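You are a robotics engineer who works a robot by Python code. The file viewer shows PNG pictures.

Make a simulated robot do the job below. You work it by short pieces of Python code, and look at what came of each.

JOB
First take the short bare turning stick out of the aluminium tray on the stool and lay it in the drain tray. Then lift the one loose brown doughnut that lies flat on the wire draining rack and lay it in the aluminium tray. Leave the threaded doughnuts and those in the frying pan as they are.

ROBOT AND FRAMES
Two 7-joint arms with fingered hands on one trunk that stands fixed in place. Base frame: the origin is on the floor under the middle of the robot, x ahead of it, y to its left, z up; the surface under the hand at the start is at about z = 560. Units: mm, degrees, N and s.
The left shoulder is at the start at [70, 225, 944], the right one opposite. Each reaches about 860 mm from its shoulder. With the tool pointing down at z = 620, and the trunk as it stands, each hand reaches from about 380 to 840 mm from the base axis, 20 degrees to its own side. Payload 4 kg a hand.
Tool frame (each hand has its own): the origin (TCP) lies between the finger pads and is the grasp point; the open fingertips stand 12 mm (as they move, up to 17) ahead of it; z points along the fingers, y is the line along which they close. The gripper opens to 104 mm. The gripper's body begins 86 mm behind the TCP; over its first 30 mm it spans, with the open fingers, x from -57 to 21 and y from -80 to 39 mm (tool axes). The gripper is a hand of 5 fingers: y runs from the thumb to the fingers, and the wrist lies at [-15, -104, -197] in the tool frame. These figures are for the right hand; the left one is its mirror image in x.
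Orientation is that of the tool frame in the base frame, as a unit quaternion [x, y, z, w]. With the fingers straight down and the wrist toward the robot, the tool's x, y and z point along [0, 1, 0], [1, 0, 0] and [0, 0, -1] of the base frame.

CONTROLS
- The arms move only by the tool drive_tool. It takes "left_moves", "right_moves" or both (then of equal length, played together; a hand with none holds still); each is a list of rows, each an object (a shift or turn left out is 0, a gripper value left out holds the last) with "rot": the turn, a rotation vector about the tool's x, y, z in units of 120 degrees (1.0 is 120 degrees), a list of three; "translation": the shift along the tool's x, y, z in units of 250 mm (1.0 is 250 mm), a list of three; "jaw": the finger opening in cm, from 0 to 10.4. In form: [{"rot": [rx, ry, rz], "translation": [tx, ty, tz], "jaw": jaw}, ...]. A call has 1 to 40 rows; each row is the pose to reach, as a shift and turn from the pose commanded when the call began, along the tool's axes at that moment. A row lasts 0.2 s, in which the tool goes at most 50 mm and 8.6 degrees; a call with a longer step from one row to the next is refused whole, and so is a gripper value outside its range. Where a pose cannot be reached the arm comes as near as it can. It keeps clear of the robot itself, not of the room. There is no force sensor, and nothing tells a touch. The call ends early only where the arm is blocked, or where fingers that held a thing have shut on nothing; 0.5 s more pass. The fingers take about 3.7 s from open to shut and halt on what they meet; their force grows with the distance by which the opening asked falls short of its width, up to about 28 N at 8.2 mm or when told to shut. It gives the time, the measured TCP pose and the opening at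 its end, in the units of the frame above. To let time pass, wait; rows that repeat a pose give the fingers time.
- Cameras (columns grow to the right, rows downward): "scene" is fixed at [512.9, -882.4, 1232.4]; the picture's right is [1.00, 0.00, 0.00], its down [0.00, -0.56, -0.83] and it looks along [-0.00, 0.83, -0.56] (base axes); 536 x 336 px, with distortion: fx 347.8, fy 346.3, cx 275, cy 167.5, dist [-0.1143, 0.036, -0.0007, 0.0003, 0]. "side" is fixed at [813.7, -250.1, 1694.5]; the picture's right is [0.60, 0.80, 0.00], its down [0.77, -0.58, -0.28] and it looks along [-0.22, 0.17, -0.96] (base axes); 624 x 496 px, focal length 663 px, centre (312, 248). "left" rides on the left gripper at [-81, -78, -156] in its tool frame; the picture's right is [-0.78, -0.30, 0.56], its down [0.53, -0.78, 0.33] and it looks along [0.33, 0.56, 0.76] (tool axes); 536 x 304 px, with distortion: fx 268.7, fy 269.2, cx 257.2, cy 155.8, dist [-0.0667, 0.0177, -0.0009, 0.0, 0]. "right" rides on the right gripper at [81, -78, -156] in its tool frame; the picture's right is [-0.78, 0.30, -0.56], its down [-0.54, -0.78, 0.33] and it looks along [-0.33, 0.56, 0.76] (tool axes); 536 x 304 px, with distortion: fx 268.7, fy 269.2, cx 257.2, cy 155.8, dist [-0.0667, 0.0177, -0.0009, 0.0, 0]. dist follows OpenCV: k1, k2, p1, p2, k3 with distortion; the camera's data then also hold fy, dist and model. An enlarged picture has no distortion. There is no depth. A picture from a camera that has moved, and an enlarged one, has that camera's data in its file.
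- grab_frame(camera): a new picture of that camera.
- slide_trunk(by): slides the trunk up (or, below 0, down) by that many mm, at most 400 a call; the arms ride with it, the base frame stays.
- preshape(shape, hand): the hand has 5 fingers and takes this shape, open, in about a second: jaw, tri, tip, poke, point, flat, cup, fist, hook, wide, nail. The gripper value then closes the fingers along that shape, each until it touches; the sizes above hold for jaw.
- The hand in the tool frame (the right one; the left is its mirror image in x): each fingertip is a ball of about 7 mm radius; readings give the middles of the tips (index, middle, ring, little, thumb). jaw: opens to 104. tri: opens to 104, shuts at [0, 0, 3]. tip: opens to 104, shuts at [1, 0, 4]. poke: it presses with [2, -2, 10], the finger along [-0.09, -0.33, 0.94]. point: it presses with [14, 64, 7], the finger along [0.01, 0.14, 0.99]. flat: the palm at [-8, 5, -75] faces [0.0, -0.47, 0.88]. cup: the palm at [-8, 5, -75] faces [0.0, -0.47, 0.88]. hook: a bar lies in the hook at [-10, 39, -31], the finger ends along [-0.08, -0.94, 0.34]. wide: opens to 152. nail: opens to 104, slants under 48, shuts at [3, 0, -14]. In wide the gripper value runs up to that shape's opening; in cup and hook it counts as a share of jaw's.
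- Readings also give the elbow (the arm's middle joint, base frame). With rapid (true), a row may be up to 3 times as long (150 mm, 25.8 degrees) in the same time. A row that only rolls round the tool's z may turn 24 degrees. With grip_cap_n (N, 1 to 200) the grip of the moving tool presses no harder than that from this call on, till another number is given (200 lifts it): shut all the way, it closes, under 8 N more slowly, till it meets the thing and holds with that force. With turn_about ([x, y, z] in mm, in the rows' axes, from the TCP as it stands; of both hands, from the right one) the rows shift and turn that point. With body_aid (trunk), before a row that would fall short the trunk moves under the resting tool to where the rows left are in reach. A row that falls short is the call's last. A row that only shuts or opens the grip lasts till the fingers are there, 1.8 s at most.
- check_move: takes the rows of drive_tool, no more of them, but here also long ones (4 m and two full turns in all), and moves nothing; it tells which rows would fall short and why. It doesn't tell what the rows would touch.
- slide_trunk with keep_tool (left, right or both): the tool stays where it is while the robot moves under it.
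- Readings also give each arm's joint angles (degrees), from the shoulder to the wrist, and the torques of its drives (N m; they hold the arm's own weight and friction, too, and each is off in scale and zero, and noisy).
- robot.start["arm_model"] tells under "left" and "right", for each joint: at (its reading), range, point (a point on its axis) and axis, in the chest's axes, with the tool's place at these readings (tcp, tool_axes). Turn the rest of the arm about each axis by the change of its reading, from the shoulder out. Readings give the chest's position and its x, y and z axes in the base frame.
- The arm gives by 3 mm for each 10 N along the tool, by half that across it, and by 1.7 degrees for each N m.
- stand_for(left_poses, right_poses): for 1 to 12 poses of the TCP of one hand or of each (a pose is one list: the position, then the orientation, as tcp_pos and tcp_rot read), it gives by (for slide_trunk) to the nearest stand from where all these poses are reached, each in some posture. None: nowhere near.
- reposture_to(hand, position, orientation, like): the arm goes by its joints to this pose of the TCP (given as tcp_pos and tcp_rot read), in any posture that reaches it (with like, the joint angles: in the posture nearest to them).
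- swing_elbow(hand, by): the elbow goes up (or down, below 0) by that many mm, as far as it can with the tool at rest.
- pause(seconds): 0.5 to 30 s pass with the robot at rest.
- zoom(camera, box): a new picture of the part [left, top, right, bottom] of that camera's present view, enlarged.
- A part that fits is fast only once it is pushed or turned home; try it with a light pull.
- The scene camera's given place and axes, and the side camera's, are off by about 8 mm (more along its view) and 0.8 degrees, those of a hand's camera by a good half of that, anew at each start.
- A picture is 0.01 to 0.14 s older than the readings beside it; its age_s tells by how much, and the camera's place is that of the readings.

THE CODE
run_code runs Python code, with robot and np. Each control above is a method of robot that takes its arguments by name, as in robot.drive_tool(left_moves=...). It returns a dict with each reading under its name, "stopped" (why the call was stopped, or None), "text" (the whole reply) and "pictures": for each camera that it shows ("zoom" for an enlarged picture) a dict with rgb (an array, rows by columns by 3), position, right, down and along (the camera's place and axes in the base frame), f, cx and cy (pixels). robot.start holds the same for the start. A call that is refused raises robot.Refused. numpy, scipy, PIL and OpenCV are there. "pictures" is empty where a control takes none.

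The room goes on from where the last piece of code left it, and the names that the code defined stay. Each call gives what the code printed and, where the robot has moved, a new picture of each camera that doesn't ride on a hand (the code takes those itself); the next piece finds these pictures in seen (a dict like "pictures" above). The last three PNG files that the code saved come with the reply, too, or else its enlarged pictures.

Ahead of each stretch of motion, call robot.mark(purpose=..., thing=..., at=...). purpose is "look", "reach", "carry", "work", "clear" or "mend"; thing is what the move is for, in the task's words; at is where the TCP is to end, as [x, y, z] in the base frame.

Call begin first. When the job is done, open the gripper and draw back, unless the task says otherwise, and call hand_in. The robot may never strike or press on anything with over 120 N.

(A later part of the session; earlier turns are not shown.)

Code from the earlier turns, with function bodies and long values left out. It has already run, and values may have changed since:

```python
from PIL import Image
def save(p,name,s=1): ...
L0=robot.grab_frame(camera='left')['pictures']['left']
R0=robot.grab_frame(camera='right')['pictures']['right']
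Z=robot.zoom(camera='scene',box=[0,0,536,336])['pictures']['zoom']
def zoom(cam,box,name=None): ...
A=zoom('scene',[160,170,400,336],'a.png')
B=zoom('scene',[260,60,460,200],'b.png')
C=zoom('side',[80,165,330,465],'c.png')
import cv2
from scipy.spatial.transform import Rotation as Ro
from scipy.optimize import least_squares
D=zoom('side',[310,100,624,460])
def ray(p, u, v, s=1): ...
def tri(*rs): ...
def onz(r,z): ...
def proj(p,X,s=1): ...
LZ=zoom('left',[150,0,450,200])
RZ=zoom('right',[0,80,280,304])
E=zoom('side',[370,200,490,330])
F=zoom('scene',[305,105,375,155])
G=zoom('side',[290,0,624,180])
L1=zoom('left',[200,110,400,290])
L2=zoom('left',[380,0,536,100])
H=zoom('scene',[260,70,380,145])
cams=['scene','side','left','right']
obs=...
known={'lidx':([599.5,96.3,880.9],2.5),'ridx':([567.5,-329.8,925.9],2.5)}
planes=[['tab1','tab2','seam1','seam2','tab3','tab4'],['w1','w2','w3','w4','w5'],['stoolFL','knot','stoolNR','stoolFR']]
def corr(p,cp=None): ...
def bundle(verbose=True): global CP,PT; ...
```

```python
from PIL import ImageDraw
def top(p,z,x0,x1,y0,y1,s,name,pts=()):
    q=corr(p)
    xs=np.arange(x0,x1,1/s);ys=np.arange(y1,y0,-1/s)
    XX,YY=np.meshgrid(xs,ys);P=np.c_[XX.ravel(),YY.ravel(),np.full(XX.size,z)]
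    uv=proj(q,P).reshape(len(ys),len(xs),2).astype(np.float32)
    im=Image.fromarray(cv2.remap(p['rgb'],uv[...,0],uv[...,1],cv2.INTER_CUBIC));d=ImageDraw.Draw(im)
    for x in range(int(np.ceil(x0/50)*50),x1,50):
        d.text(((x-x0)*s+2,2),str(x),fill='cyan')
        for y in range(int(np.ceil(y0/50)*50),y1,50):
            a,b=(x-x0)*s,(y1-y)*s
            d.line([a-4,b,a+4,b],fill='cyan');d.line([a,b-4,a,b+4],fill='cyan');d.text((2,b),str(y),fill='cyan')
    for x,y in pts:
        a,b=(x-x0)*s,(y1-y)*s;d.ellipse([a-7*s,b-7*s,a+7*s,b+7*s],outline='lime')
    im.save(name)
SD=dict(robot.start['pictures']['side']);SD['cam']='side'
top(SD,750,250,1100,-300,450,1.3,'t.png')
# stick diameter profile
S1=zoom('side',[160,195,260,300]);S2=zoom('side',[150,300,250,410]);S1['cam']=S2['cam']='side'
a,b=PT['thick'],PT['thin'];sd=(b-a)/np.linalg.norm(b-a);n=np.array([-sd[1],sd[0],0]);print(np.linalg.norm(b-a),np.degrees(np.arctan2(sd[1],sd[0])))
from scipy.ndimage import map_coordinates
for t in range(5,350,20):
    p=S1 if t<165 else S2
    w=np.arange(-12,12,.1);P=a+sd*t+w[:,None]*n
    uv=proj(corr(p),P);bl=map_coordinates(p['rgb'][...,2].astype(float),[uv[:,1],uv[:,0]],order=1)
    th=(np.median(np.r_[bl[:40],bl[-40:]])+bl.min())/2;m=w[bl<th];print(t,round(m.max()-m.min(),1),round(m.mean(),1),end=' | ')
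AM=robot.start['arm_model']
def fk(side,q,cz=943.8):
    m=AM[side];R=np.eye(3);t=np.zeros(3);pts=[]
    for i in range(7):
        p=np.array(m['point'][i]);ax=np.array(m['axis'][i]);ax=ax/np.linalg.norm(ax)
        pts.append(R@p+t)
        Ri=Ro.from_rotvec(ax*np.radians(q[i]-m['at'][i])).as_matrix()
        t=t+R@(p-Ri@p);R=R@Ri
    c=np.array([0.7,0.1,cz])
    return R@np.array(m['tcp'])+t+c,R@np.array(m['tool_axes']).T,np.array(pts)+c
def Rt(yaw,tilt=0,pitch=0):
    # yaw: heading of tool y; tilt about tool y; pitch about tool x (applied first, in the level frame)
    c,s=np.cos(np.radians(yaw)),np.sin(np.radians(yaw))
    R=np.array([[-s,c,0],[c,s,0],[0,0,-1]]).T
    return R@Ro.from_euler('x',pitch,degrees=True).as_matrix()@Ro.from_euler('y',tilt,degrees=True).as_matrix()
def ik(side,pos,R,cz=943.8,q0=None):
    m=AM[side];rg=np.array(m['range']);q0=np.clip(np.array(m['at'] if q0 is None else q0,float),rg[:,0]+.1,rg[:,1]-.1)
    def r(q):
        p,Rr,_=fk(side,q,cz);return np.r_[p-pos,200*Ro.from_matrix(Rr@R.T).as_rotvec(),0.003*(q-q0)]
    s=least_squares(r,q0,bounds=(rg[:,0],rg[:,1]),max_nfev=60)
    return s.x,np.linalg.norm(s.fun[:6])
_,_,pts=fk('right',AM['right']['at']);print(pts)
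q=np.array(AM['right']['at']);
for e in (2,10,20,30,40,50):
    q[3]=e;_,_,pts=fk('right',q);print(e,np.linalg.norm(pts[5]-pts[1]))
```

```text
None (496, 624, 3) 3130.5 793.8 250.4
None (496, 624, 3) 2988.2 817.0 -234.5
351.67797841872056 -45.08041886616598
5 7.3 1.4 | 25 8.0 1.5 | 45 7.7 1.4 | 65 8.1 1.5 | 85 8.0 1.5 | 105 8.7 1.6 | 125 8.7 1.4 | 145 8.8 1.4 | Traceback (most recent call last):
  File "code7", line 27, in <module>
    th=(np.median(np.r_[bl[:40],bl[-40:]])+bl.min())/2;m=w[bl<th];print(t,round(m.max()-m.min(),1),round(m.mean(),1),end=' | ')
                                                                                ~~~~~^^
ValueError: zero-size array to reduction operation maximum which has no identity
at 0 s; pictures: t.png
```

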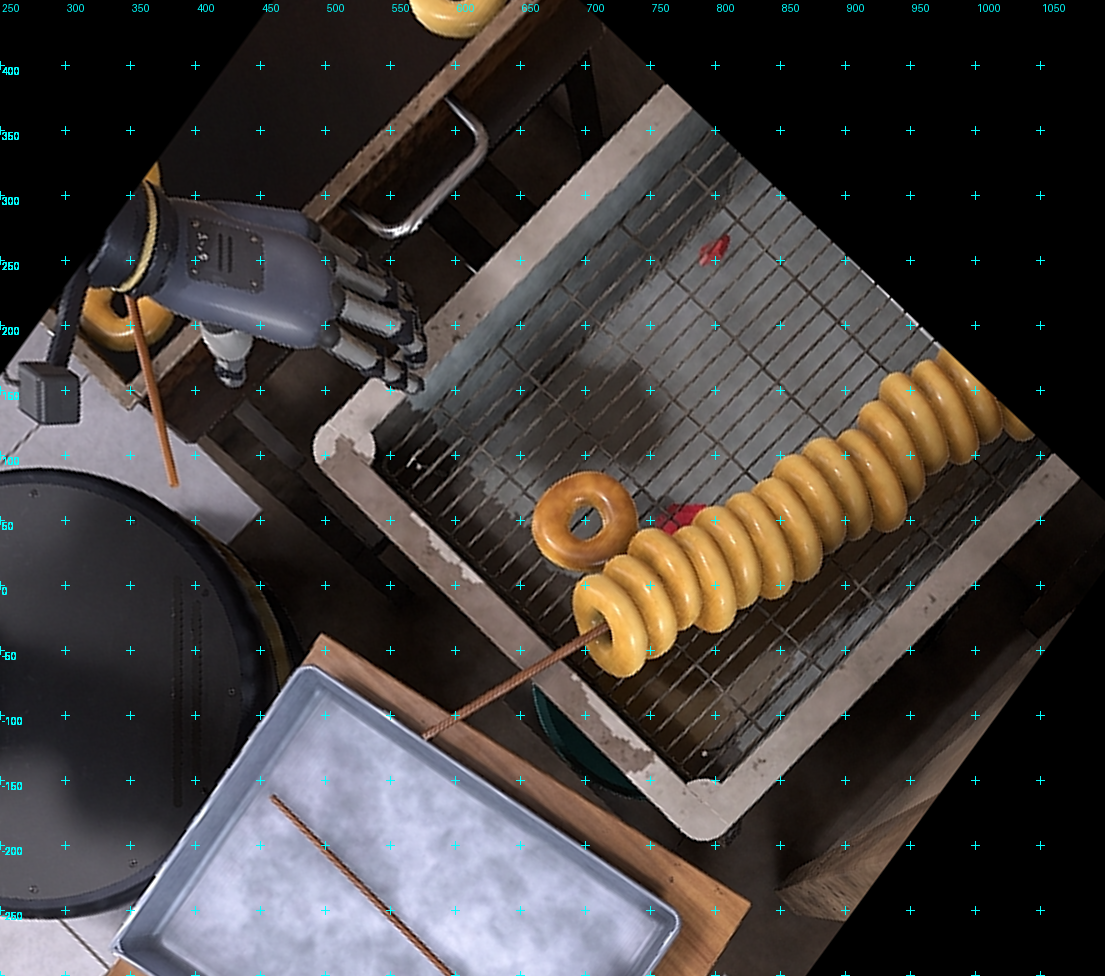

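```python
for t in range(185,352,15):
    p=S2
    w=np.arange(-12,12,.1);P=a+sd*t+w[:,None]*n
    uv=proj(corr(p),P);bl=map_coordinates(p['rgb'][...,2].astype(float),[uv[:,1],uv[:,0]],order=1)
    th=(np.median(np.r_[bl[:40],bl[-40:]])+bl.min())/2;m=w[bl<th]
    if len(m): print(t,round(m.max()-m.min(),1),round(m.mean(),1),end=' | ')
AM=robot.start['arm_model']
def fk(side,q,cz=943.8):
    m=AM[side];R=np.eye(3);t=np.zeros(3);pts=[]
    for i in range(7):
        p=np.array(m['point'][i]);ax=np.array(m['axis'][i]);ax=ax/np.linalg.norm(ax)
        pts.append(R@p+t)
        Ri=Ro.from_rotvec(ax*np.radians(q[i]-m['at'][i])).as_matrix()
        t=t+R@(p-Ri@p);R=R@Ri
    c=np.array([0.7,0.1,cz])
    return R@np.array(m['tcp'])+t+c,R@np.array(m['tool_axes']).T,np.array(pts)+c
def Rt(yaw,tilt=0,pitch=0):
    c,s=np.cos(np.radians(yaw)),np.sin(np.radians(yaw))
    R=np.array([[-s,c,0],[c,s,0],[0,0,-1]]).T
    return R@Ro.from_euler('x',pitch,degrees=True).as_matrix()@Ro.from_euler('y',tilt,degrees=True).as_matrix()
def ik(side,pos,R,cz=943.8,q0=None):
    m=AM[side];rg=np.array(m['range']);q0=np.clip(np.array(m['at'] if q0 is None else q0,float),rg[:,0]+.1,rg[:,1]-.1)
    def r(q):
        p,Rr,_=fk(side,q,cz);return np.r_[p-pos,200*Ro.from_matrix(Rr@R.T).as_rotvec(),0.003*(q-q0)]
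    s=least_squares(r,q0,bounds=(rg[:,0],rg[:,1]),max_nfev=60)
    return s.x,np.linalg.norm(s.fun[:6])
_,_,pts=fk('right',AM['right']['at']);print(pts)
q=np.array(AM['right']['at']);
for e in (2,10,20,30,40,50):
    q[3]=e;_,_,pts=fk('right',q);print(e,np.linalg.norm(pts[5]-pts[1]))
save(S1,'s1.png');save(S2,'s2.png')
J=zoom('scene',[170,0,350,150]);J['cam']='scene';save(J,'j.png',2)
```

```text
185 8.7 1.3 | 200 8.4 1.3 | 215 8.4 1.4 | 230 8.3 1.3 | 245 8.2 1.4 | 260 8.0 1.4 | 275 7.8 1.4 | 290 7.2 1.3 | 305 6.9 1.3 | 320 6.5 1.4 | 335 5.8 1.4 | 350 5.2 1.2 | [[  70.5 -154.8  943.9]
 [  70.5 -224.8  943.9]
 [ 115.5 -312.3  932.8]
 [ 234.5 -510.9  920.1]
 [ 298.  -470.1  987.5]
 [ 404.8 -352.  1125.7]
 [ 437.9 -352.  1081.7]]
2 640.6581962276208
10 641.1147466079555
20 637.298538891342
30 628.6369262278696
40 615.1960318656603
50 597.0784876133667
None (332, 536, 3) 736.5 301.3 368.9
at 0 s; pictures: s1.png, s2.png, j.png
```

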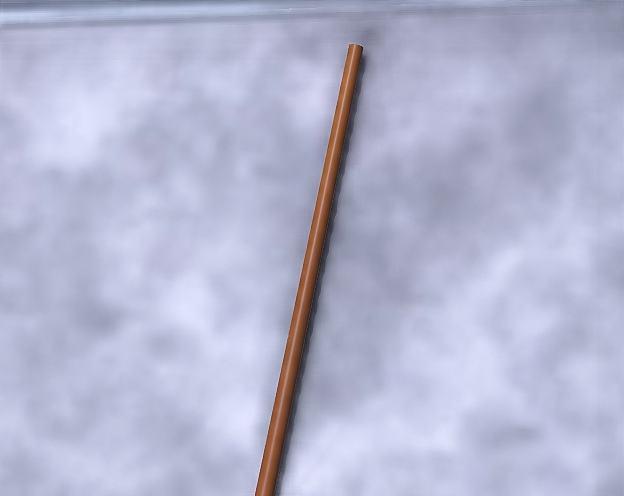

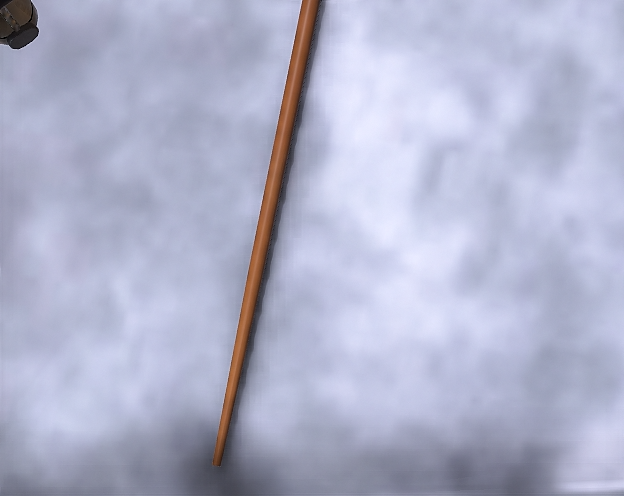

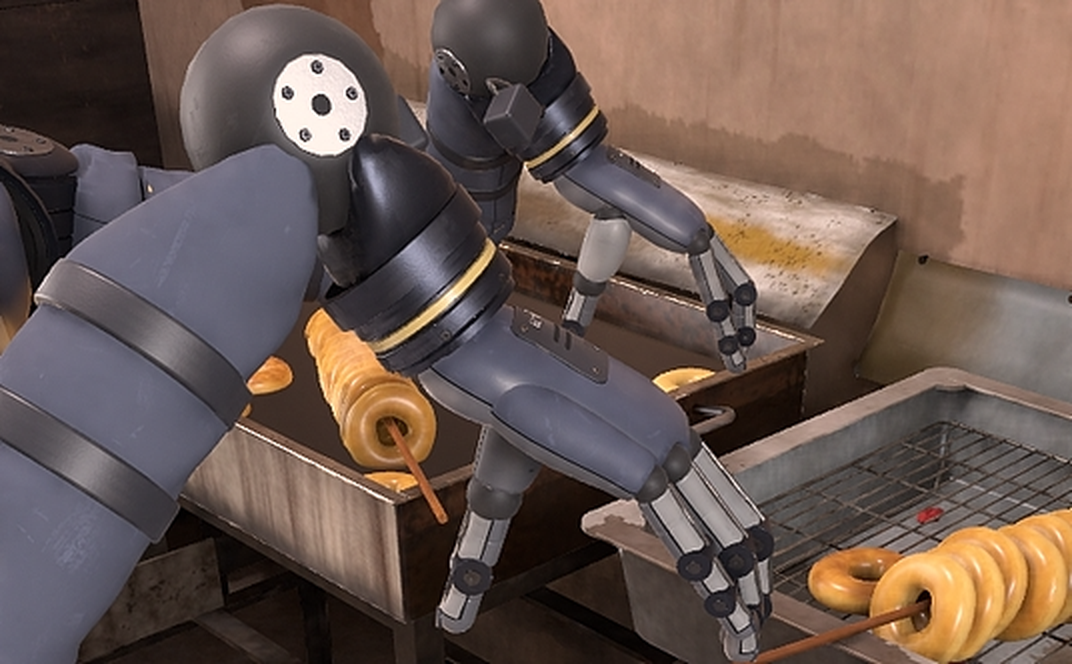

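```python
def cr(p,u,v,s=2): return ray(corr(p),u,v,s)
print('pan stick end',tri(cr(J,443,521),cr(G,107,318)))
print('pan donuts',onz(cr(J,390,428),775),onz(cr(J,325,312),815))
st={k:v for k,v in robot.start.items()}
CMD={s:(np.array(st[s+'_tcp_pos'],float),Ro.from_quat(st[s+'_tcp_rot']).as_matrix()) for s in ('left','right')}
def row(side,p,R,jaw=None):
    p0,R0_=CMD[side]
    r={'translation':(R0_.T@(np.array(p)-p0)/250).tolist(),'rot':(Ro.from_matrix(R0_.T@R).as_rotvec(degrees=True)/120).tolist()}
    if jaw is not None: r['jaw']=float(jaw)/10
    return r
def uv2xy(u,v): return np.array([(u-v),(u+v)])/np.sqrt(2)
PIN=np.array([3,0,-10.])
for phi,t,th in ((17,115,20),(20,115,20),(17,115,15),(25,115,25),(17,130,25)):
    e0=uv2xy(464,-328);g=np.r_[e0+t*np.array([np.cos(np.radians(phi)),np.sin(np.radians(phi))]),732]
    R=Rt(phi+90,-th);p=g-R@PIN
    w=p+R@np.array([-15,-104,-197]);q,err=ik('right',p,R)
    print(phi,t,th,e0.round(),p.round(),w.round(),np.linalg.norm(w-[70.5,-224.8,944]).round(),q.round(),round(err,1))
    r=robot.check_move(right_moves=[row('right',[600,-100,850],Rt(80,-th)),row('right',p+[0,0,70],R),row('right',p,R)])
    print(r['text'])
```

```text
pan stick end (array([397.9,  69.1, 777.5]), [0.2, 0.2])
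pan donuts [338.8 245.1 775. ] [263.6 412.7 815. ]
17 115 20 [560.  96.] [676. 132. 724.] [655.  17. 914.] 633.0 [ 103.  -12. -147.   38. -164.  -48. -109.] 16.0
right hand would fall short: row 1, 2, 3 (row 1: joint 7 at its end (1 is at the shoulder); short by 128.0 mm and 40.0 degrees; another posture of the arm reaches the last pose; with body_aid the robot looks for a place from which the rows are in reach)
right fingertips at the last pose, as now bent (base frame): [[653.0, 186.0, 718.0], [668.0, 191.0, 723.0], [682.0, 196.0, 733.0], [690.0, 196.0, 756.0], [693.0, 75.0, 721.0]]
20 115 20 [560.  96.] [674. 138. 724.] [659.  22. 914.] 639.0 [ 101.  -13. -147.   35. -164.  -51. -110.] 16.9
right hand would fall short: row 1, 2, 3 (row 1: joint 7 at its end (1 is at the shoulder); short by 128.0 mm and 40.0 degrees; another posture of the arm reaches the last pose; with body_aid the robot looks for a place from which the rows are in reach)
right fingertips at the last pose, as now bent (base frame): [[648.0, 190.0, 718.0], [663.0, 197.0, 723.0], [677.0, 202.0, 733.0], [685.0, 203.0, 756.0], [693.0, 82.0, 721.0]]
17 115 15 [560.  96.] [675. 131. 723.] [671.  21. 917.] 649.0 [ 101.  -13. -147.   33. -164.  -53. -106.] 24.9
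right hand would fall short: row 1, 2, 3 (row 1: joint 7 at its end (1 is at the shoulder); short by 123.0 mm and 38.0 degrees; no clear posture reaches the last pose from here; it does with the tool turned by [9.0, -29.0, 0.0] degrees about the base axes; with body_aid the robot looks for a place from which the rows are in reach)
right fingertips at the last pose, as now bent (base frame): [[652.0, 185.0, 718.0], [668.0, 191.0, 722.0], [682.0, 196.0, 730.0], [692.0, 197.0, 752.0], [692.0, 75.0, 721.0]]
25 115 25 [560.  96.] [671. 148. 724.] [651.  24. 909.] 633.0 [ 101.  -14. -147.   34. -164.  -51. -116.] 8.4
right hand would fall short: row 1, 2, 3 (row 1: joint 7 at its end (1 is at the shoulder); short by 121.0 mm and 38.0 degrees; another posture of the arm reaches the last pose; with body_aid the robot looks for a place from which the rows are in reach)
right fingertips at the last pose, as now bent (base frame): [[641.0, 198.0, 718.0], [655.0, 206.0, 725.0], [667.0, 212.0, 736.0], [673.0, 212.0, 759.0], [695.0, 95.0, 722.0]]
17 130 25 [560.  96.] [691. 136. 724.] [655.  16. 909.] 633.0 [ 101.  -13. -147.   36. -164.  -45. -112.] 12.1
right hand would fall short: row 1, 2, 3 (row 1: joint 7 at its end (1 is at the shoulder); short by 121.0 mm and 38.0 degrees; another posture of the arm reaches the last pose; with body_aid the robot looks for a place from which the rows are in reach)
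right fingertips at the last pose, as now bent (base frame): [[669.0, 190.0, 718.0], [683.0, 196.0, 725.0], [697.0, 200.0, 736.0], [702.0, 200.0, 759.0], [708.0, 80.0, 722.0]]
at 0 s; pictures: scene, side
```

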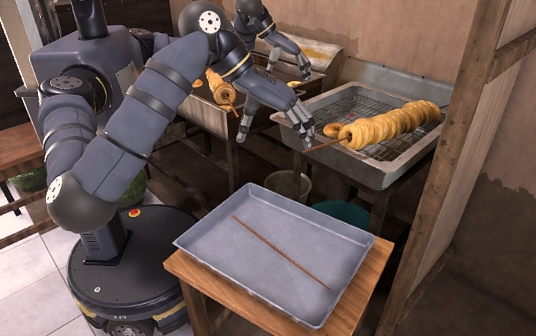

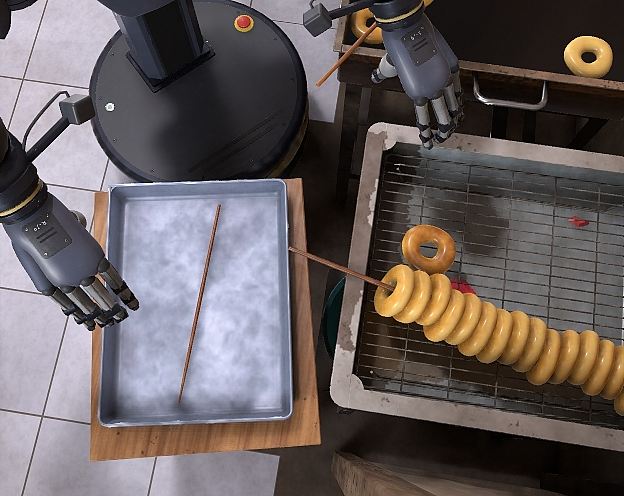

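```python
rng=np.random.default_rng(0)
def ik_elbow(side,pos,R,cz,q0,ez):
    m=AM[side];rg=np.array(m['range']);q0=np.clip(np.array(q0,float),rg[:,0]+.1,rg[:,1]-.1)
    def r(q):
        p,Rr,pts=fk(side,q,cz);return np.r_[p-pos,200*Ro.from_matrix(Rr@R.T).as_rotvec(),0.03*(pts[3][2]-ez)]
    s=least_squares(r,q0,bounds=(rg[:,0],rg[:,1]),max_nfev=60)
    return s.x,np.linalg.norm(s.fun[:6])
phi,t,th=17,115,20
e0=uv2xy(464,-328);g=np.r_[e0+t*np.array([np.cos(np.radians(phi)),np.sin(np.radians(phi))]),732]
Rp=Rt(phi+90,-th);pp=g-Rp@PIN
Rg=Rt(45,-th);gg=a+sd*t;pg=gg-Rg@PIN
poses={'pre':(pg+[0,0,100],Rg),'grasp':(pg,Rg),'lift':(pg+[0,0,250],Rg),'mid':(np.array([580,-80,830]),Rt(75,-th)),'place':(pp,Rp),'don':(np.array([701,51,742]),Rt(55)),'rel':(np.array([510,-250,585]),Rt(30))}
for cz in (944,1020):
  for nme,(p,R) in poses.items():
    for q0 in ([76,40,-60,80,-108,80,-145],[76,40,-60,80,72,-80,35]):
        w=p+R@np.array([-15,-104,-197])
        for dz in (-60,40):
            q,err=ik_elbow('right',p,R,cz,q0,(cz+w[2])/2+dz)
            print(cz,nme,q.round(),round(err,1),fk('right',q,cz)[2][3].round())
```

```text
944 pre [  42.   65.  -55.  129. -137.   61. -168.] 0.0 [ 182. -517.  838.]
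944 pre [  90.   68. -110.  129. -139.   48. -150.] 0.0 [ 213. -523.  938.]
944 pre [ 42.  65. -55. 129.  43. -61.  11.] 0.0 [ 182. -517.  838.]
944 pre [  90.   68. -110.  129.   41.  -48.   30.] 0.0 [ 213. -523.  938.]
944 grasp [  27.   59.  -54.  120. -151.   52. -169.] 0.0 [ 164. -501.  788.]
944 grasp [  72.   63. -108.  120. -159.   42. -141.] 0.0 [ 228. -510.  888.]
944 grasp [ 27.  59. -54. 120.  29. -52.  11.] 0.0 [ 164. -501.  788.]
944 grasp [  72.   63. -108.  120.   21.  -42.   39.] 0.0 [ 228. -510.  888.]
944 lift [  73.   67.  -59.  131. -112.   75. -169.] 0.0 [ 212. -522.  913.]
944 lift [ 123.   68. -115.  131. -107.   57. -162.] 0.0 [ 192. -524. 1013.]
944 lift [ 73.  67. -59. 131.  68. -75.  11.] 0.0 [ 212. -522.  913.]
944 lift [ 123.   68. -115.  131.   73.  -57.   18.] 0.0 [ 192. -524. 1013.]
944 mid [ 138.   25. -143.  110.  -91.   13. -172.] 33.8 [ 285. -355. 1159.]
944 mid [ 138.   25. -144.  110.  -90.   12. -172.] 33.8 [ 285. -354. 1161.]
944 mid [ 84.  38. -68. 100.  81. -68. -21.] 0.0 [ 341. -414.  922.]
944 mid [ 108.   40. -100.  100.   96.  -48.  -20.] 0.0 [ 324. -422. 1022.]
944 place [ 102.  -12. -147.   37. -164.  -48. -109.] 16.0 [ 387. -145.  997.]
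944 place [ 102.  -12. -147.   38. -164.  -48. -109.] 16.0 [ 387. -145.  997.]
944 place [ 74. -19. -18.  25.  48. -77. -89.] 0.1 [ 374. -112.  879.]
944 place [  95.  -13. -127.   25.  164.  -56.  -96.] 0.0 [ 389. -137.  960.]
944 don [  95.   10. -102.   63.  -90.   43. -172.] 38.4 [ 398. -261.  968.]
944 don [  95.   10. -102.   63.  -90.   42. -172.] 38.4 [ 398. -261.  970.]
944 don [ 77.  -1. -54.  43.  67. -68. -21.] 0.0 [ 395. -205.  882.]
944 don [  98.    2. -113.   43.  127.  -46.  -24.] 0.0 [ 399. -216.  981.]
944 rel [  34.   60.  -50.  110. -125.   52. -166.] 0.0 [ 180. -503.  803.]
944 rel [  77.   65. -104.  110. -125.   34. -149.] 0.0 [ 223. -516.  903.]
944 rel [ 34.  60. -50. 110.  55. -52.  13.] 0.0 [ 180. -503.  803.]
944 rel [  77.   65. -104.  110.   55.  -34.   31.] 0.0 [ 222. -516.  903.]
1020 pre [  30.   61.  -54.  123. -148.   54. -169.] 0.0 [ 168. -506.  876.]
1020 pre [  76.   64. -109.  123. -155.   43. -143.] 0.0 [ 224. -514.  976.]
1020 pre [ 30.  61. -54. 123.  32. -54.  11.] 0.0 [ 168. -506.  876.]
1020 pre [  76.   64. -109.  123.   25.  -43.   37.] 0.0 [ 224. -514.  976.]
1020 grasp [  19.   53.  -54.  110. -159.   44. -171.] 0.0 [ 152. -480.  826.]
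1020 grasp [  39.   58.  -79.  110. -164.   40. -153.] 0.3 [ 193. -495.  873.]
1020 grasp [ 19.  53. -54. 110.  21. -44.   9.] 0.0 [ 152. -480.  826.]
1020 grasp [  63.   57. -109.  110.    7.  -37.   49.] 0.0 [ 241. -492.  926.]
1020 lift [  57.   67.  -56.  132. -125.   68. -169.] 0.0 [ 197. -522.  951.]
1020 lift [ 106.   69. -112.  132. -124.   52. -156.] 0.0 [ 202. -526. 1051.]
1020 lift [ 57.  67. -56. 132.  55. -68.  11.] 0.0 [ 197. -522.  951.]
1020 lift [ 106.   69. -112.  132.   56.  -52.   24.] 0.0 [ 202. -527. 1051.]
1020 mid [ 130.   23. -147.  106.  -94.    7. -172.] 16.3 [ 318. -341. 1206.]
1020 mid [ 130.   22. -147.  106.  -94.    7. -172.] 16.3 [ 318. -341. 1206.]
1020 mid [ 76.  39. -71. 102.  74. -61. -21.] 0.0 [ 331. -420.  960.]
1020 mid [ 100.   40. -103.  102.   86.  -42.  -17.] 0.0 [ 331. -424. 1060.]
1020 place [  93.  -12. -147.   34. -164.  -44. -114.] 19.1 [ 391. -143. 1021.]
1020 place [  93.  -12. -147.   34. -164.  -44. -114.] 19.1 [ 391. -143. 1022.]
1020 place [ 73. -21. -15.  13.  46. -68. -99.] 0.6 [ 370. -104.  951.]
1020 place [  78.  -22.  -16.    3.   51.  -64. -103.] 0.4 [373. -98. 978.]
1020 don [  91.    8. -109.   60.  -90.   34. -172.] 37.3 [ 400. -250. 1017.]
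1020 don [  91.    8. -110.   60.  -90.   34. -172.] 37.3 [ 400. -250. 1018.]
1020 don [ 70.  -2. -53.  40.  63. -62. -25.] 0.0 [ 384. -197.  920.]
1020 don [  92.   -0. -119.   40.  132.  -39.  -29.] 0.0 [ 401. -205. 1019.]
1020 rel [  26.   54.  -49.  101. -131.   45. -171.] 0.0 [ 173. -483.  841.]
1020 rel [  66.   60. -102.  101. -135.   27. -144.] 0.0 [ 235. -501.  941.]
1020 rel [ 26.  54. -49. 101.  49. -45.   9.] 0.0 [ 172. -483.  841.]
1020 rel [  66.   60. -102.  101.   45.  -27.   36.] 0.0 [ 235. -501.  941.]
at 0 s; pictures: none, as the robot has not moved
```

```python
q0=np.array(AM['right']['at'])
for hz in (100,140):
    ppre=pg+[0,0,hz]
    q1,_=ik_elbow('right',ppre,Rg,944,[60,65,-75,129,43,-55,18],890)
    print(ppre.round(),q1.round())
    for s in np.linspace(0,1,11):
        p,R,pts=fk('right',q0+(q1-q0)*s)
        l=ppre-CMD['right'][0];l/=np.linalg.norm(l)
        print(round(s,1),p.round(),'off',np.linalg.norm(np.cross(p-CMD['right'][0],l)).round(),'cam',(p+R@[81,-78,-156]).round(),'fing',(p+R@[0,65,0]).round(),'d long',np.linalg.norm(p-PT['longend']).round())
for tgt in ([520,220,950],[530,230,930],[500,220,920]):
    r=robot.check_move(left_moves=[row('left',tgt,CMD['left'][1])]);print(r['text'])
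print([k for k in r])
```

```text
[ 477. -231.  661.] [ 66.  69. -82. 129.  42. -54.  21.]
0.0 [ 509. -337.  928.] off 1.0 cam [ 431. -256. 1084.] fing [ 574. -337.  928.] d long 281.0
0.1 [ 504. -243.  919.] off 83.0 cam [ 435. -233. 1098.] fing [ 569. -241.  915.] d long 210.0
0.2 [ 481. -162.  933.] off 165.0 cam [ 448. -229. 1110.] fing [ 544. -158.  918.] d long 198.0
0.3 [ 463. -108.  968.] off 231.0 cam [ 474. -243. 1105.] fing [518. -98. 936.] d long 233.0
0.4 [ 466.  -85. 1007.] off 266.0 cam [ 505. -263. 1069.] fing [507. -64. 961.] d long 268.0
0.5 [ 496.  -90. 1029.] off 267.0 cam [ 524. -279. 1004.] fing [516. -53. 979.] d long 276.0
0.6 [ 543. -113. 1013.] off 241.0 cam [ 516. -281.  922.] fing [543. -62. 973.] d long 248.0
0.7 [ 582. -146.  952.] off 202.0 cam [ 477. -269.  849.] fing [576. -84. 934.] d long 187.0
0.8 [ 591. -178.  857.] off 154.0 cam [ 421. -246.  801.] fing [ 595. -113.  860.] d long 109.0
0.9 [ 556. -207.  751.] off 89.0 cam [ 367. -219.  782.] fing [ 581. -148.  762.] d long 93.0
1.0 [ 477. -231.  661.] off 0.0 cam [ 331. -194.  780.] fing [ 523. -185.  661.] d long 186.0
[ 477. -231.  701.] [ 64.  69. -72. 131.  50. -60.  16.]
0.0 [ 509. -337.  928.] off 1.0 cam [ 431. -256. 1084.] fing [ 574. -337.  928.] d long 281.0
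0.1 [ 502. -240.  925.] off 86.0 cam [ 431. -234. 1103.] fing [ 567. -237.  922.] d long 214.0
0.2 [ 477. -158.  948.] off 172.0 cam [ 439. -233. 1122.] fing [ 540. -152.  935.] d long 212.0
0.3 [ 456. -106.  994.] off 241.0 cam [ 462. -249. 1123.] fing [513. -93. 965.] d long 259.0
0.4 [ 458.  -89. 1043.] off 278.0 cam [ 493. -271. 1093.] fing [ 501.  -64. 1001.] d long 303.0
0.5 [ 490. -100. 1072.] off 276.0 cam [ 515. -287. 1032.] fing [ 513.  -60. 1026.] d long 318.0
0.6 [ 539. -129. 1059.] off 245.0 cam [ 510. -287.  954.] fing [ 544.  -74. 1023.] d long 294.0
0.7 [ 582. -162.  998.] off 201.0 cam [ 475. -272.  882.] fing [580. -99. 983.] d long 234.0
0.8 [ 593. -192.  900.] off 152.0 cam [ 421. -247.  836.] fing [ 600. -127.  905.] d long 152.0
0.9 [ 558. -214.  792.] off 88.0 cam [ 368. -219.  819.] fing [ 585. -156.  803.] d long 101.0
1.0 [ 477. -231.  701.] off 0.0 cam [ 331. -194.  820.] fing [ 523. -185.  701.] d long 166.0
every row is in reach
left fingertips at the last pose, as now bent (base frame): [[578.0, 215.0, 947.0], [579.0, 232.0, 946.0], [580.0, 249.0, 950.0], [577.0, 264.0, 969.0], [461.0, 220.0, 948.0]]
every row is in reach
left fingertips at the last pose, as now bent (base frame): [[588.0, 225.0, 927.0], [589.0, 242.0, 926.0], [590.0, 259.0, 930.0], [587.0, 274.0, 949.0], [471.0, 230.0, 928.0]]
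every row is in reach
left fingertips at the last pose, as now bent (base frame): [[558.0, 215.0, 917.0], [559.0, 232.0, 916.0], [560.0, 249.0, 920.0], [557.0, 264.0, 939.0], [441.0, 220.0, 918.0]]
['stopped', 'text', 'every row is in reach', 'left fingertips at the last pose, as now bent (base frame)', 'pictures']
at 0 s; pictures: scene, side
```

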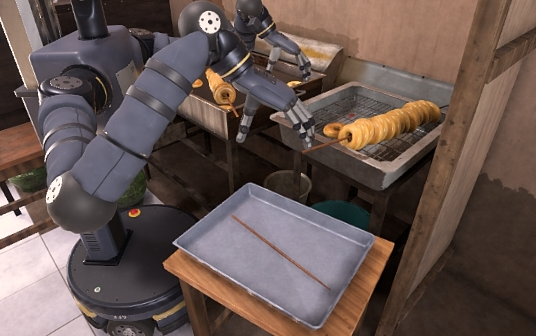

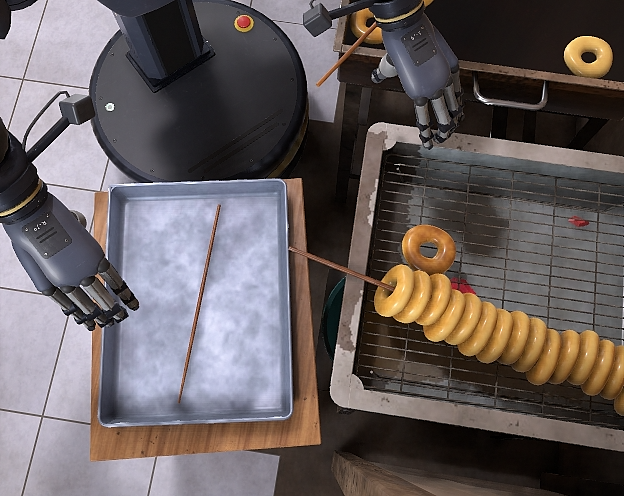

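```python
def swing(q1,p1):
    l=p1-CMD['right'][0];Ln=np.linalg.norm(l);l=l/Ln;off=0;dl=1e9;zmin=1e9;plen=0;pl=None
    for s in np.linspace(0,1,21):
        p,R,pts=fk('right',q0+(q1-q0)*s)
        tt=np.clip((p-CMD['right'][0])@l,0,Ln);off=max(off,np.linalg.norm(p-CMD['right'][0]-tt*l))
        for f in ([0,65,0],[-45,60,-15],[0,-60,0],[0,65,-60]): dl=min(dl,np.linalg.norm(p+R@f-PT['longend']))
        if pl is not None: plen+=np.linalg.norm(p-pl)
        pl=p
    return round(off),round(dl),round(plen)
for P,R in (([477,-231,700],Rg),([477,-231,800],Rg),([477,-231,850],Rg),([450,-231,720],Rg),([460,-220,800],Rt(45,-20,-20)),([460,-220,750],Rt(45,-20,-20)),([477,-231,850],Rt(30,-10)),([460,-200,850],Rg)):
    for ez in (880,950,1020):
        q1,err=ik_elbow('right',np.array(P,float),R,944,[60,65,-75,129,43,-55,18],ez)
        print(P,ez,q1.round(),round(err,1),swing(q1,np.array(P,float)))
```

```text
[477, -231, 700] 880 [ 59.  69. -67. 131.  50. -62.  15.] 0.0 (280, 54, 851)
[477, -231, 700] 950 [  95.   69. -107.  131.   49.  -51.   25.] 0.0 (291, 35, 801)
[477, -231, 700] 1020 [ 122.   62. -139.  131.   45.  -41.   39.] 0.0 (306, 35, 762)
[477, -231, 800] 880 [ 61.  64. -47. 131.  65. -79.   9.] 0.0 (325, 94, 946)
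[477, -231, 800] 950 [ 91.  70. -81. 131.  69. -66.  14.] 0.0 (325, 94, 894)
[477, -231, 800] 1020 [ 126.   67. -121.  131.   71.  -54.   20.] 0.0 (334, 92, 855)
[477, -231, 850] 880 [ 64.  59. -38. 129.  70. -89.   7.] 0.0 (354, 121, 997)
[477, -231, 850] 950 [ 89.  68. -69. 129.  76. -75.  11.] 0.0 (349, 121, 939)
[477, -231, 850] 1020 [ 125.   68. -109.  129.   80.  -61.   14.] 0.0 (348, 121, 899)
[450, -231, 720] 880 [ 54.  71. -58. 137.  52. -66.  15.] 0.0 (287, 71, 860)
[450, -231, 720] 950 [  95.   73. -104.  137.   51.  -55.   25.] 0.0 (297, 61, 810)
[450, -231, 720] 1020 [ 127.   66. -140.  137.   48.  -45.   36.] 0.0 (309, 62, 770)
[460, -220, 800] 880 [ 30.  77. -26. 142.  52. -52.  18.] 0.0 (276, 111, 762)
[460, -220, 800] 950 [ 100.   84. -100.  142.   47.  -41.   30.] 0.0 (274, 111, 695)
[460, -220, 800] 1020 [ 143.   79. -147.  142.   42.  -36.   40.] 0.1 (265, 111, 655)
[460, -220, 750] 880 [ 26.  78. -34. 141.  38. -44.  24.] 0.0 (248, 90, 694)
[460, -220, 750] 950 [ 104.   82. -117.  141.   29.  -36.   42.] 0.0 (249, 87, 622)
[460, -220, 750] 1020 [ 131.   78. -147.  141.   22.  -33.   52.] 0.1 (244, 87, 590)
[477, -231, 850] 880 [ 66.  57. -39. 126.  70. -94.  23.] 0.0 (356, 124, 1013)
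[477, -231, 850] 950 [ 89.  66. -68. 126.  76. -80.  27.] 0.0 (348, 124, 952)
[477, -231, 850] 1020 [ 123.   67. -106.  126.   82.  -66.   30.] 0.0 (349, 124, 909)
[460, -200, 850] 880 [ 67.  55. -41. 133.  68. -93.  13.] 0.0 (364, 117, 1000)
[460, -200, 850] 950 [ 89.  63. -68. 133.  73. -79.  18.] 0.0 (356, 117, 942)
[460, -200, 850] 1020 [ 120.   64. -102.  133.   77.  -65.   22.] 0.0 (347, 117, 899)
at 0 s; pictures: none, as the robot has not moved
```

```python
from scipy.optimize import minimize
from scipy.spatial.transform import Slerp
LE=PT['longend'];LD=np.array([.86,.51,0])
HP=np.array([[0,70,0],[-50,60,-15],[0,-65,0],[0,70,-60],[20,60,-30],[81,-78,-156]])
def clr(p,R):
    P=p+HP@R.T;tt=np.clip((P-LE)@LD,0,600);return np.linalg.norm(P-LE-tt[:,None]*LD,axis=1).min()
ppre=pg+[0,0,50]
def evalq(q1,show=False):
    path=[fk('right',q0+(q1-q0)*s)[:2] for s in np.linspace(0,1,13)]
    p1,R1=path[-1];p0=path[0][0];l=p1-p0;Ln=np.linalg.norm(l);l=l/Ln
    off=max(np.linalg.norm(p-p0-np.clip((p-p0)@l,0,Ln)*l) for p,R in path)
    rv=Ro.from_matrix(Rg@R1.T).as_rotvec()
    path+= [(p1+(ppre-p1)*s,Ro.from_rotvec(rv*s).as_matrix()@R1) for s in np.linspace(0,1,6)[1:]]
    Lp=sum(np.linalg.norm(path[i+1][0]-path[i][0]) for i in range(len(path)-1))
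    La=sum(np.degrees(np.arccos(np.clip((np.trace(path[i+1][1]@path[i][1].T)-1)/2,-1,1))) for i in range(len(path)-1))
    c=min(clr(p,R) for p,R in path)
    zmin=min(p[2] for p,R in path[:13])
    if show:
        print(q1.round(),'len',round(Lp),'ang',round(La),'off',round(off),'clr',round(c),'elbow',fk('right',q1)[2][3].round())
        print([p.round().tolist() for p,R in path])
    return Lp+2*La+10*max(0,off-165)+10*max(0,85-c)+10*max(0,690-zmin)+10*max(0,p1[2]-30-zmin)+0.3*np.abs(q1[:4]-[65,65,-85,125]).sum()
bd=[(-50,150),(0,120),(-125,100),(30,138),(15,70),(-60,-18),(-30,90)]
for x0 in ([70,65,-90,120,25,-20,20],[60,70,-90,100,25,-20,0]):
    s=minimize(evalq,x0,bounds=bd,method='SLSQP',options={'maxiter':50,'eps':0.05});evalq(s.x,True);print(s.fun);qm=s.x
```

```text
[ 24.  81. -52. 135.  15. -18.  84.] len 583 ang 421 off 165 clr 85 elbow [ 109. -548.  887.]
[[509.0, -337.0, 928.0], [504.0, -276.0, 904.0], [490.0, -221.0, 894.0], [475.0, -176.0, 895.0], [465.0, -144.0, 903.0], [464.0, -128.0, 911.0], [471.0, -123.0, 911.0], [481.0, -127.0, 897.0], [489.0, -136.0, 870.0], [489.0, -146.0, 832.0], [479.0, -155.0, 787.0], [459.0, -164.0, 741.0], [431.0, -173.0, 695.0], [440.0, -185.0, 679.0], [449.0, -196.0, 662.0], [459.0, -208.0, 645.0], [468.0, -219.0, 628.0], [477.0, -231.0, 611.0]]
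1455.0683850489888
[ 61. 104. -81. 132.  15. -18.  13.] len 746 ang 326 off 165 clr 130 elbow [  21. -550.  974.]
[[509.0, -337.0, 928.0], [502.0, -293.0, 911.0], [489.0, -251.0, 903.0], [474.0, -215.0, 904.0], [465.0, -190.0, 914.0], [464.0, -178.0, 928.0], [473.0, -181.0, 940.0], [490.0, -199.0, 943.0], [509.0, -230.0, 932.0], [523.0, -271.0, 905.0], [525.0, -318.0, 863.0], [509.0, -364.0, 811.0], [473.0, -405.0, 754.0], [474.0, -370.0, 725.0], [475.0, -335.0, 697.0], [476.0, -300.0, 668.0], [477.0, -266.0, 640.0], [477.0, -231.0, 611.0]]
1414.3337761493117
at 0 s; pictures: none, as the robot has not moved
```

```python
def cart(p0,R0_,p1,R1,n):
    rv=Ro.from_matrix(R1@R0_.T).as_rotvec()
    return [(p0+(p1-p0)*s,Ro.from_rotvec(rv*s).as_matrix()@R0_) for s in np.linspace(0,1,n+1)[1:]]
def ev2(x,show=False):
    qa=x[:7];qb=x[7:]
    pa,Ra,ptsa=fk('right',qa)
    path=[CMD['right']]+cart(*CMD['right'],pa,Ra,5)+[fk('right',qa+(qb-qa)*s)[:2] for s in np.linspace(0,1,9)[1:]]
    path+=cart(*path[-1],ppre,Rg,4)
    Lp=sum(np.linalg.norm(path[i+1][0]-path[i][0]) for i in range(len(path)-1))
    La=sum(np.degrees(np.arccos(np.clip((np.trace(path[i+1][1]@path[i][1].T)-1)/2,-1,1))) for i in range(len(path)-1))
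    c=min(clr(p,R) for p,R in path);zmin=min(p[2] for p,R in path[:14])
    if show:
        print(qa.round(),qb.round(),'len',round(Lp),'ang',round(La),'clr',round(c),'elbow',ptsa[3].round(),fk('right',qb)[2][3].round())
        print([p.round().tolist() for p,R in path]); print(Ra.round(2),path[13][1].round(2))
    return Lp+2*La+10*max(0,95-c)+10*max(0,680-zmin)+0.3*np.abs(qb[:4]-qa[:4]).sum()+0.5*abs(ptsa[3][2]-880)
bd=[(-50,150),(0,120),(-125,100),(30,136),(-150,-60),(15,100),(-165,-60),(-50,150),(0,120),(-125,100),(30,136),(0,70),(-60,-15),(-30,90)]
s=minimize(ev2,[60,65,-90,120,-120,25,-145,60,65,-90,120,30,-30,30],bounds=bd,method='SLSQP',options={'maxiter':60,'eps':0.05});ev2(s.x,True);print(s.fun)
```

```text
[  66.   76.  -83.  132.  -76.   16. -101.] [ 62.  77. -91. 136.   1. -15.  -7.] len 620 ang 336 clr 95 elbow [ 164. -539.  906.] [ 151. -543.  900.]
[[510.0, -337.0, 929.0], [489.0, -286.0, 904.0], [469.0, -236.0, 878.0], [449.0, -185.0, 853.0], [428.0, -134.0, 828.0], [408.0, -84.0, 802.0], [416.0, -83.0, 818.0], [429.0, -88.0, 826.0], [445.0, -98.0, 826.0], [460.0, -111.0, 816.0], [471.0, -126.0, 796.0], [476.0, -141.0, 770.0], [473.0, -154.0, 739.0], [461.0, -165.0, 706.0], [465.0, -181.0, 682.0], [469.0, -198.0, 659.0], [473.0, -214.0, 635.0], [477.0, -231.0, 611.0]]
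[[ 0.46  0.87 -0.18]
 [ 0.17  0.11  0.98]
 [ 0.87 -0.48 -0.1 ]] [[-0.44 -0.14  0.89]
 [-0.08  0.99  0.11]
 [-0.9  -0.02 -0.44]]
1310.7350927384805
at 0 s; pictures: none, as the robot has not moved
```

```python
def ev3(x,show=False):
    qa=x[:7];qb=x[7:]
    path=[fk('right',q0+(qa-q0)*s)[:2] for s in np.linspace(0,1,8)]+[fk('right',qa+(qb-qa)*s)[:2] for s in np.linspace(0,1,7)[1:]]
    path+=cart(*path[-1],ppre,Rg,3)
    Lp=sum(np.linalg.norm(path[i+1][0]-path[i][0]) for i in range(len(path)-1))
    La=sum(np.degrees(np.arccos(np.clip((np.trace(path[i+1][1]@path[i][1].T)-1)/2,-1,1))) for i in range(len(path)-1))
    c=min(clr(p,R) for p,R in path);zmin=min(p[2] for p,R in path[:14])
    if show:
        print(qa.round(),qb.round(),'len',round(Lp),'ang',round(La),'clr',round(c),'elbow',fk('right',qa)[2][3].round(),fk('right',qb)[2][3].round())
        print([p.round().tolist() for p,R in path]); print(path[7][1].round(2),path[13][1].round(2))
    return Lp+2*La+10*max(0,90-c)+10*max(0,680-zmin)+0.1*np.abs(qb[:4]-qa[:4]).sum()
for j3 in (-140,-125):
  bd=[(-50,150),(0,120),(j3,100),(30,136),(-150,60),(-10,100),(-165,60),(-50,150),(0,120),(j3,100),(30,136),(15,70),(-60,-18),(-30,90)]
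  s=minimize(ev3,[115,65,j3+2,120,-100,5,-145,105,65,j3+5,125,30,-25,40],bounds=bd,method='SLSQP',options={'maxiter':80,'eps':0.05});ev3(s.x,True);print(s.fun)
  if j3==-140: X140=s.x
  else: X125=s.x
```

```text
[ 136.  110. -140.  129.  -69.   23.  -26.] [ 57.  86. -88. 133.  15. -18. -30.] len 358 ang 326 clr 124 elbow [  10. -539.  860.] [ 106. -553.  922.]
[[509.0, -337.0, 928.0], [511.0, -320.0, 920.0], [507.0, -309.0, 905.0], [500.0, -304.0, 890.0], [493.0, -302.0, 878.0], [488.0, -301.0, 870.0], [485.0, -303.0, 863.0], [484.0, -303.0, 855.0], [484.0, -302.0, 855.0], [490.0, -300.0, 846.0], [497.0, -296.0, 825.0], [500.0, -289.0, 790.0], [494.0, -278.0, 741.0], [471.0, -263.0, 684.0], [473.0, -253.0, 660.0], [475.0, -242.0, 635.0], [477.0, -231.0, 611.0]]
[[ 0.58  0.2   0.79]
 [-0.79  0.37  0.48]
 [-0.2  -0.91  0.37]] [[-0.43 -0.02  0.9 ]
 [-0.27  0.96 -0.1 ]
 [-0.86 -0.29 -0.41]]
1027.0279853689983
[ 116.  104. -125.  131.  -71.   23.  -24.] [  79.   84. -109.  133.   15.  -18.  -19.] len 394 ang 325 clr 116 elbow [  19. -549.  906.] [ 119. -551.  928.]
[[509.0, -337.0, 928.0], [512.0, -312.0, 913.0], [508.0, -293.0, 893.0], [501.0, -280.0, 874.0], [492.0, -272.0, 859.0], [485.0, -271.0, 848.0], [479.0, -276.0, 840.0], [473.0, -286.0, 829.0], [477.0, -272.0, 832.0], [485.0, -265.0, 826.0], [494.0, -262.0, 807.0], [498.0, -261.0, 775.0], [492.0, -260.0, 732.0], [471.0, -254.0, 681.0], [473.0, -247.0, 657.0], [475.0, -239.0, 634.0], [477.0, -231.0, 611.0]]
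[[ 0.61  0.1   0.78]
 [-0.78  0.26  0.57]
 [-0.14 -0.96  0.24]] [[-0.51  0.02  0.86]
 [-0.15  0.98 -0.11]
 [-0.85 -0.18 -0.5 ]]
1050.8259919571394
at 0 s; pictures: none, as the robot has not moved
```

```python
def evalq2(q1):
    return evalq(q1)
bd=[(-50,150),(0,100),(-115,100),(30,135),(-30,70),(-60,-22),(-60,90)]
sols=[]
for x0 in ([70,65,-90,120,0,-24,20],[60,80,-80,130,-20,-24,0],[50,80,-70,130,-20,-24,60]):
    s=minimize(evalq2,x0,bounds=bd,method='SLSQP',options={'maxiter':60,'eps':0.05});evalq(s.x,True);print(s.fun,fk('right',s.x)[1].round(2));sols.append(s.x)
```

```text
[ 51.  86. -73. 135. -30. -22.  28.] len 568 ang 328 off 162 clr 85 elbow [ 105. -553.  923.]
[[509.0, -337.0, 928.0], [513.0, -291.0, 911.0], [510.0, -246.0, 899.0], [503.0, -206.0, 894.0], [496.0, -174.0, 896.0], [491.0, -152.0, 901.0], [492.0, -141.0, 907.0], [498.0, -142.0, 909.0], [507.0, -153.0, 903.0], [517.0, -172.0, 887.0], [523.0, -198.0, 862.0], [523.0, -227.0, 827.0], [513.0, -258.0, 785.0], [506.0, -253.0, 751.0], [499.0, -247.0, 716.0], [492.0, -242.0, 681.0], [485.0, -236.0, 646.0], [477.0, -231.0, 611.0]]
1240.8197949923942 [[-0.23  0.17  0.96]
 [ 0.11  0.98 -0.15]
 [-0.97  0.07 -0.24]]
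[-50. 100.  14. 134. -30. -22.  44.] len 401 ang 323 off 81 clr 117 elbow [ 131. -549.  969.]
[[509.0, -337.0, 928.0], [510.0, -305.0, 894.0], [506.0, -276.0, 873.0], [500.0, -253.0, 862.0], [497.0, -238.0, 858.0], [497.0, -230.0, 857.0], [499.0, -230.0, 854.0], [503.0, -234.0, 845.0], [507.0, -242.0, 829.0], [508.0, -251.0, 804.0], [503.0, -258.0, 771.0], [491.0, -263.0, 733.0], [470.0, -265.0, 690.0], [472.0, -258.0, 675.0], [473.0, -251.0, 659.0], [475.0, -244.0, 643.0], [476.0, -238.0, 627.0], [477.0, -231.0, 611.0]]
1123.348002009301 [[-0.54  0.21  0.82]
 [ 0.16  0.98 -0.14]
 [-0.83  0.05 -0.56]]
[ 44.  90. -73. 121. -26. -23.  62.] len 624 ang 334 off 150 clr 85 elbow [  89. -555.  933.]
[[509.0, -337.0, 928.0], [516.0, -295.0, 908.0], [518.0, -256.0, 895.0], [520.0, -224.0, 889.0], [523.0, -203.0, 887.0], [530.0, -194.0, 887.0], [541.0, -198.0, 883.0], [554.0, -214.0, 871.0], [564.0, -240.0, 849.0], [568.0, -272.0, 818.0], [564.0, -308.0, 779.0], [549.0, -345.0, 737.0], [524.0, -384.0, 694.0], [515.0, -353.0, 677.0], [506.0, -323.0, 661.0], [496.0, -292.0, 644.0], [487.0, -261.0, 628.0], [477.0, -231.0, 611.0]]
1311.070657530491 [[-0.37  0.62  0.7 ]
 [ 0.63  0.72 -0.3 ]
 [-0.68  0.33 -0.65]]
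at 0 s; pictures: none, as the robot has not moved
```

```python
bd=[(30,150),(0,79),(-115,-40),(30,136),(-25,70),(-60,-22),(-60,90)]
s=minimize(evalq2,[55,78,-75,134,-24,-23,28],bounds=bd,method='SLSQP',options={'maxiter':60,'eps':0.05});evalq(s.x,True);qm=s.x
pm,Rm,_=fk('right',qm);print(pm,Rm.round(2))
q=qm
for p,R in cart(pm,Rm,ppre,Rg,10):
    q,e=ik('right',p,R,944,q);print(p.round(),q.round(),round(e,1),round(clr(p,R)),(p+R@[81,-78,-156]).round())
```

```text
[ 46.  79. -77. 136. -24. -22.  30.] len 551 ang 330 off 165 clr 85 elbow [ 133. -545.  890.]
[[509.0, -337.0, 928.0], [512.0, -284.0, 905.0], [506.0, -232.0, 889.0], [495.0, -187.0, 880.0], [484.0, -150.0, 879.0], [476.0, -124.0, 881.0], [475.0, -110.0, 883.0], [480.0, -106.0, 880.0], [489.0, -113.0, 867.0], [497.0, -127.0, 843.0], [500.0, -146.0, 807.0], [493.0, -169.0, 762.0], [474.0, -193.0, 713.0], [475.0, -200.0, 693.0], [476.0, -208.0, 672.0], [476.0, -216.0, 652.0], [477.0, -223.0, 632.0], [477.0, -231.0, 611.0]]
[ 474.47672043 -192.85526083  712.89463627] [[-0.48  0.13  0.87]
 [ 0.25  0.97 -0.  ]
 [-0.84  0.21 -0.5 ]]
[ 475. -197.  703.] [ 48.  78. -79. 136. -15. -25.  27.] 0.0 87 [ 288. -241.  708.]
[ 475. -200.  693.] [ 50.  77. -81. 136.  -8. -29.  25.] 0.0 85 [ 287. -235.  711.]
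[ 475. -204.  682.] [ 52.  76. -82. 136.  -2. -32.  23.] 0.0 86 [ 287. -229.  714.]
[ 476. -208.  672.] [ 53.  75. -83. 135.   4. -35.  22.] 0.0 90 [ 289. -222.  717.]
[ 476. -212.  662.] [ 55.  73. -83. 134.   9. -38.  22.] 0.0 97 [ 293. -217.  720.]
[ 476. -216.  652.] [ 56.  72. -83. 133.  14. -41.  22.] 0.0 107 [ 297. -211.  723.]
[ 477. -219.  642.] [ 57.  71. -84. 131.  19. -43.  22.] 0.0 118 [ 304. -206.  725.]
[ 477. -223.  632.] [ 58.  69. -84. 130.  24. -46.  23.] 0.0 120 [ 312. -202.  727.]
[ 477. -227.  621.] [ 58.  68. -84. 128.  29. -48.  23.] 0.0 124 [ 321. -198.  729.]
[ 477. -231.  611.] [ 59.  67. -84. 125.  33. -50.  24.] 0.0 130 [ 331. -194.  730.]
at 0 s; pictures: none, as the robot has not moved
```

```python
qm=np.array([50,80,-76,135,-24,-23,28.]);evalq(qm,True)
pm,Rm,_=fk('right',qm)
def show(r,side='right'):
    global st
    st=r
    print('stopped',r['stopped'],'t',r['clock'],'chest',r['chest position'])
    for k in ('_tcp_pos','_tcp_rot','_width','_fingertips','_joint angles','_joint torques','_elbow'): print(side+k,r[side+k])
def sync(side):
    CMD[side]=(np.array(st[side+'_tcp_pos'],float),Ro.from_quat(st[side+'_tcp_rot']).as_matrix())
robot.mark(purpose='reach',thing='short bare turning stick',at=pg.round().tolist())
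r=robot.preshape(shape='nail',hand='right');show(r)
try:
    r=robot.reposture_to(hand='right',position=pm.tolist(),orientation=Ro.from_matrix(Rm).as_quat().tolist(),like=qm.tolist());show(r);print(pm)
    CMD['right']=(pm,Rm)
except robot.Refused as e: print('refused',e)
R1=robot.grab_frame(camera='right')['pictures']['right'];R1['cam']='right';save(R1,'r.png',2)
```

```text
[ 50.  80. -76. 135. -24. -23.  28.] len 572 ang 329 off 169 clr 73 elbow [ 132. -546.  898.]
[[509.0, -337.0, 928.0], [513.0, -285.0, 909.0], [508.0, -235.0, 896.0], [498.0, -190.0, 890.0], [488.0, -154.0, 892.0], [482.0, -129.0, 898.0], [483.0, -116.0, 903.0], [489.0, -114.0, 903.0], [500.0, -122.0, 894.0], [511.0, -138.0, 874.0], [517.0, -160.0, 841.0], [516.0, -185.0, 799.0], [503.0, -212.0, 751.0], [498.0, -216.0, 723.0], [493.0, -220.0, 695.0], [488.0, -223.0, 667.0], [483.0, -227.0, 639.0], [477.0, -231.0, 611.0]]
stopped None t 0.9 chest [0.6, 0.1, 943.8]
right_tcp_pos [509.7, -336.9, 929.2]
right_tcp_rot [0.707, 0.707, 0.0, 0.0]
right_width 102.9
right_fingertips [[0.4, 58.0, 2.5], [-8.9, -4.4, -41.9], [-25.3, -7.6, -50.0], [-36.7, -8.8, -56.6], [0.6, -58.6, 1.5]]
right_joint angles [76.2, 62.1, -36.4, 109.8, -108.3, 102.6, -145.0]
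right_joint torques [12.53, 3.2, 5.99, 0.06, -0.41, -0.67, 0.02]
right_elbow [233.1, -510.4, 919.7]
stopped None t 4.8 chest [0.5, 1.3, 943.7]
right_tcp_pos [503.2, -212.8, 750.2]
right_tcp_rot [0.108, 0.825, 0.035, 0.553]
right_width 103.9
right_fingertips [[0.5, 57.9, 2.3], [-9.2, -4.6, -47.1], [-24.3, -7.5, -54.6], [-37.1, -8.2, -62.5], [-0.1, -59.7, 2.2]]
right_joint angles [45.1, 79.7, -70.6, 135.0, -21.8, -22.8, 25.6]
right_joint torques [7.41, 7.37, 6.56, 3.19, -0.44, -0.18, 0.07]
right_elbow [131.5, -547.0, 890.8]
[ 502.84108392 -212.2137305   750.59142306]
at 5 s; pictures: scene, side, r.png
```

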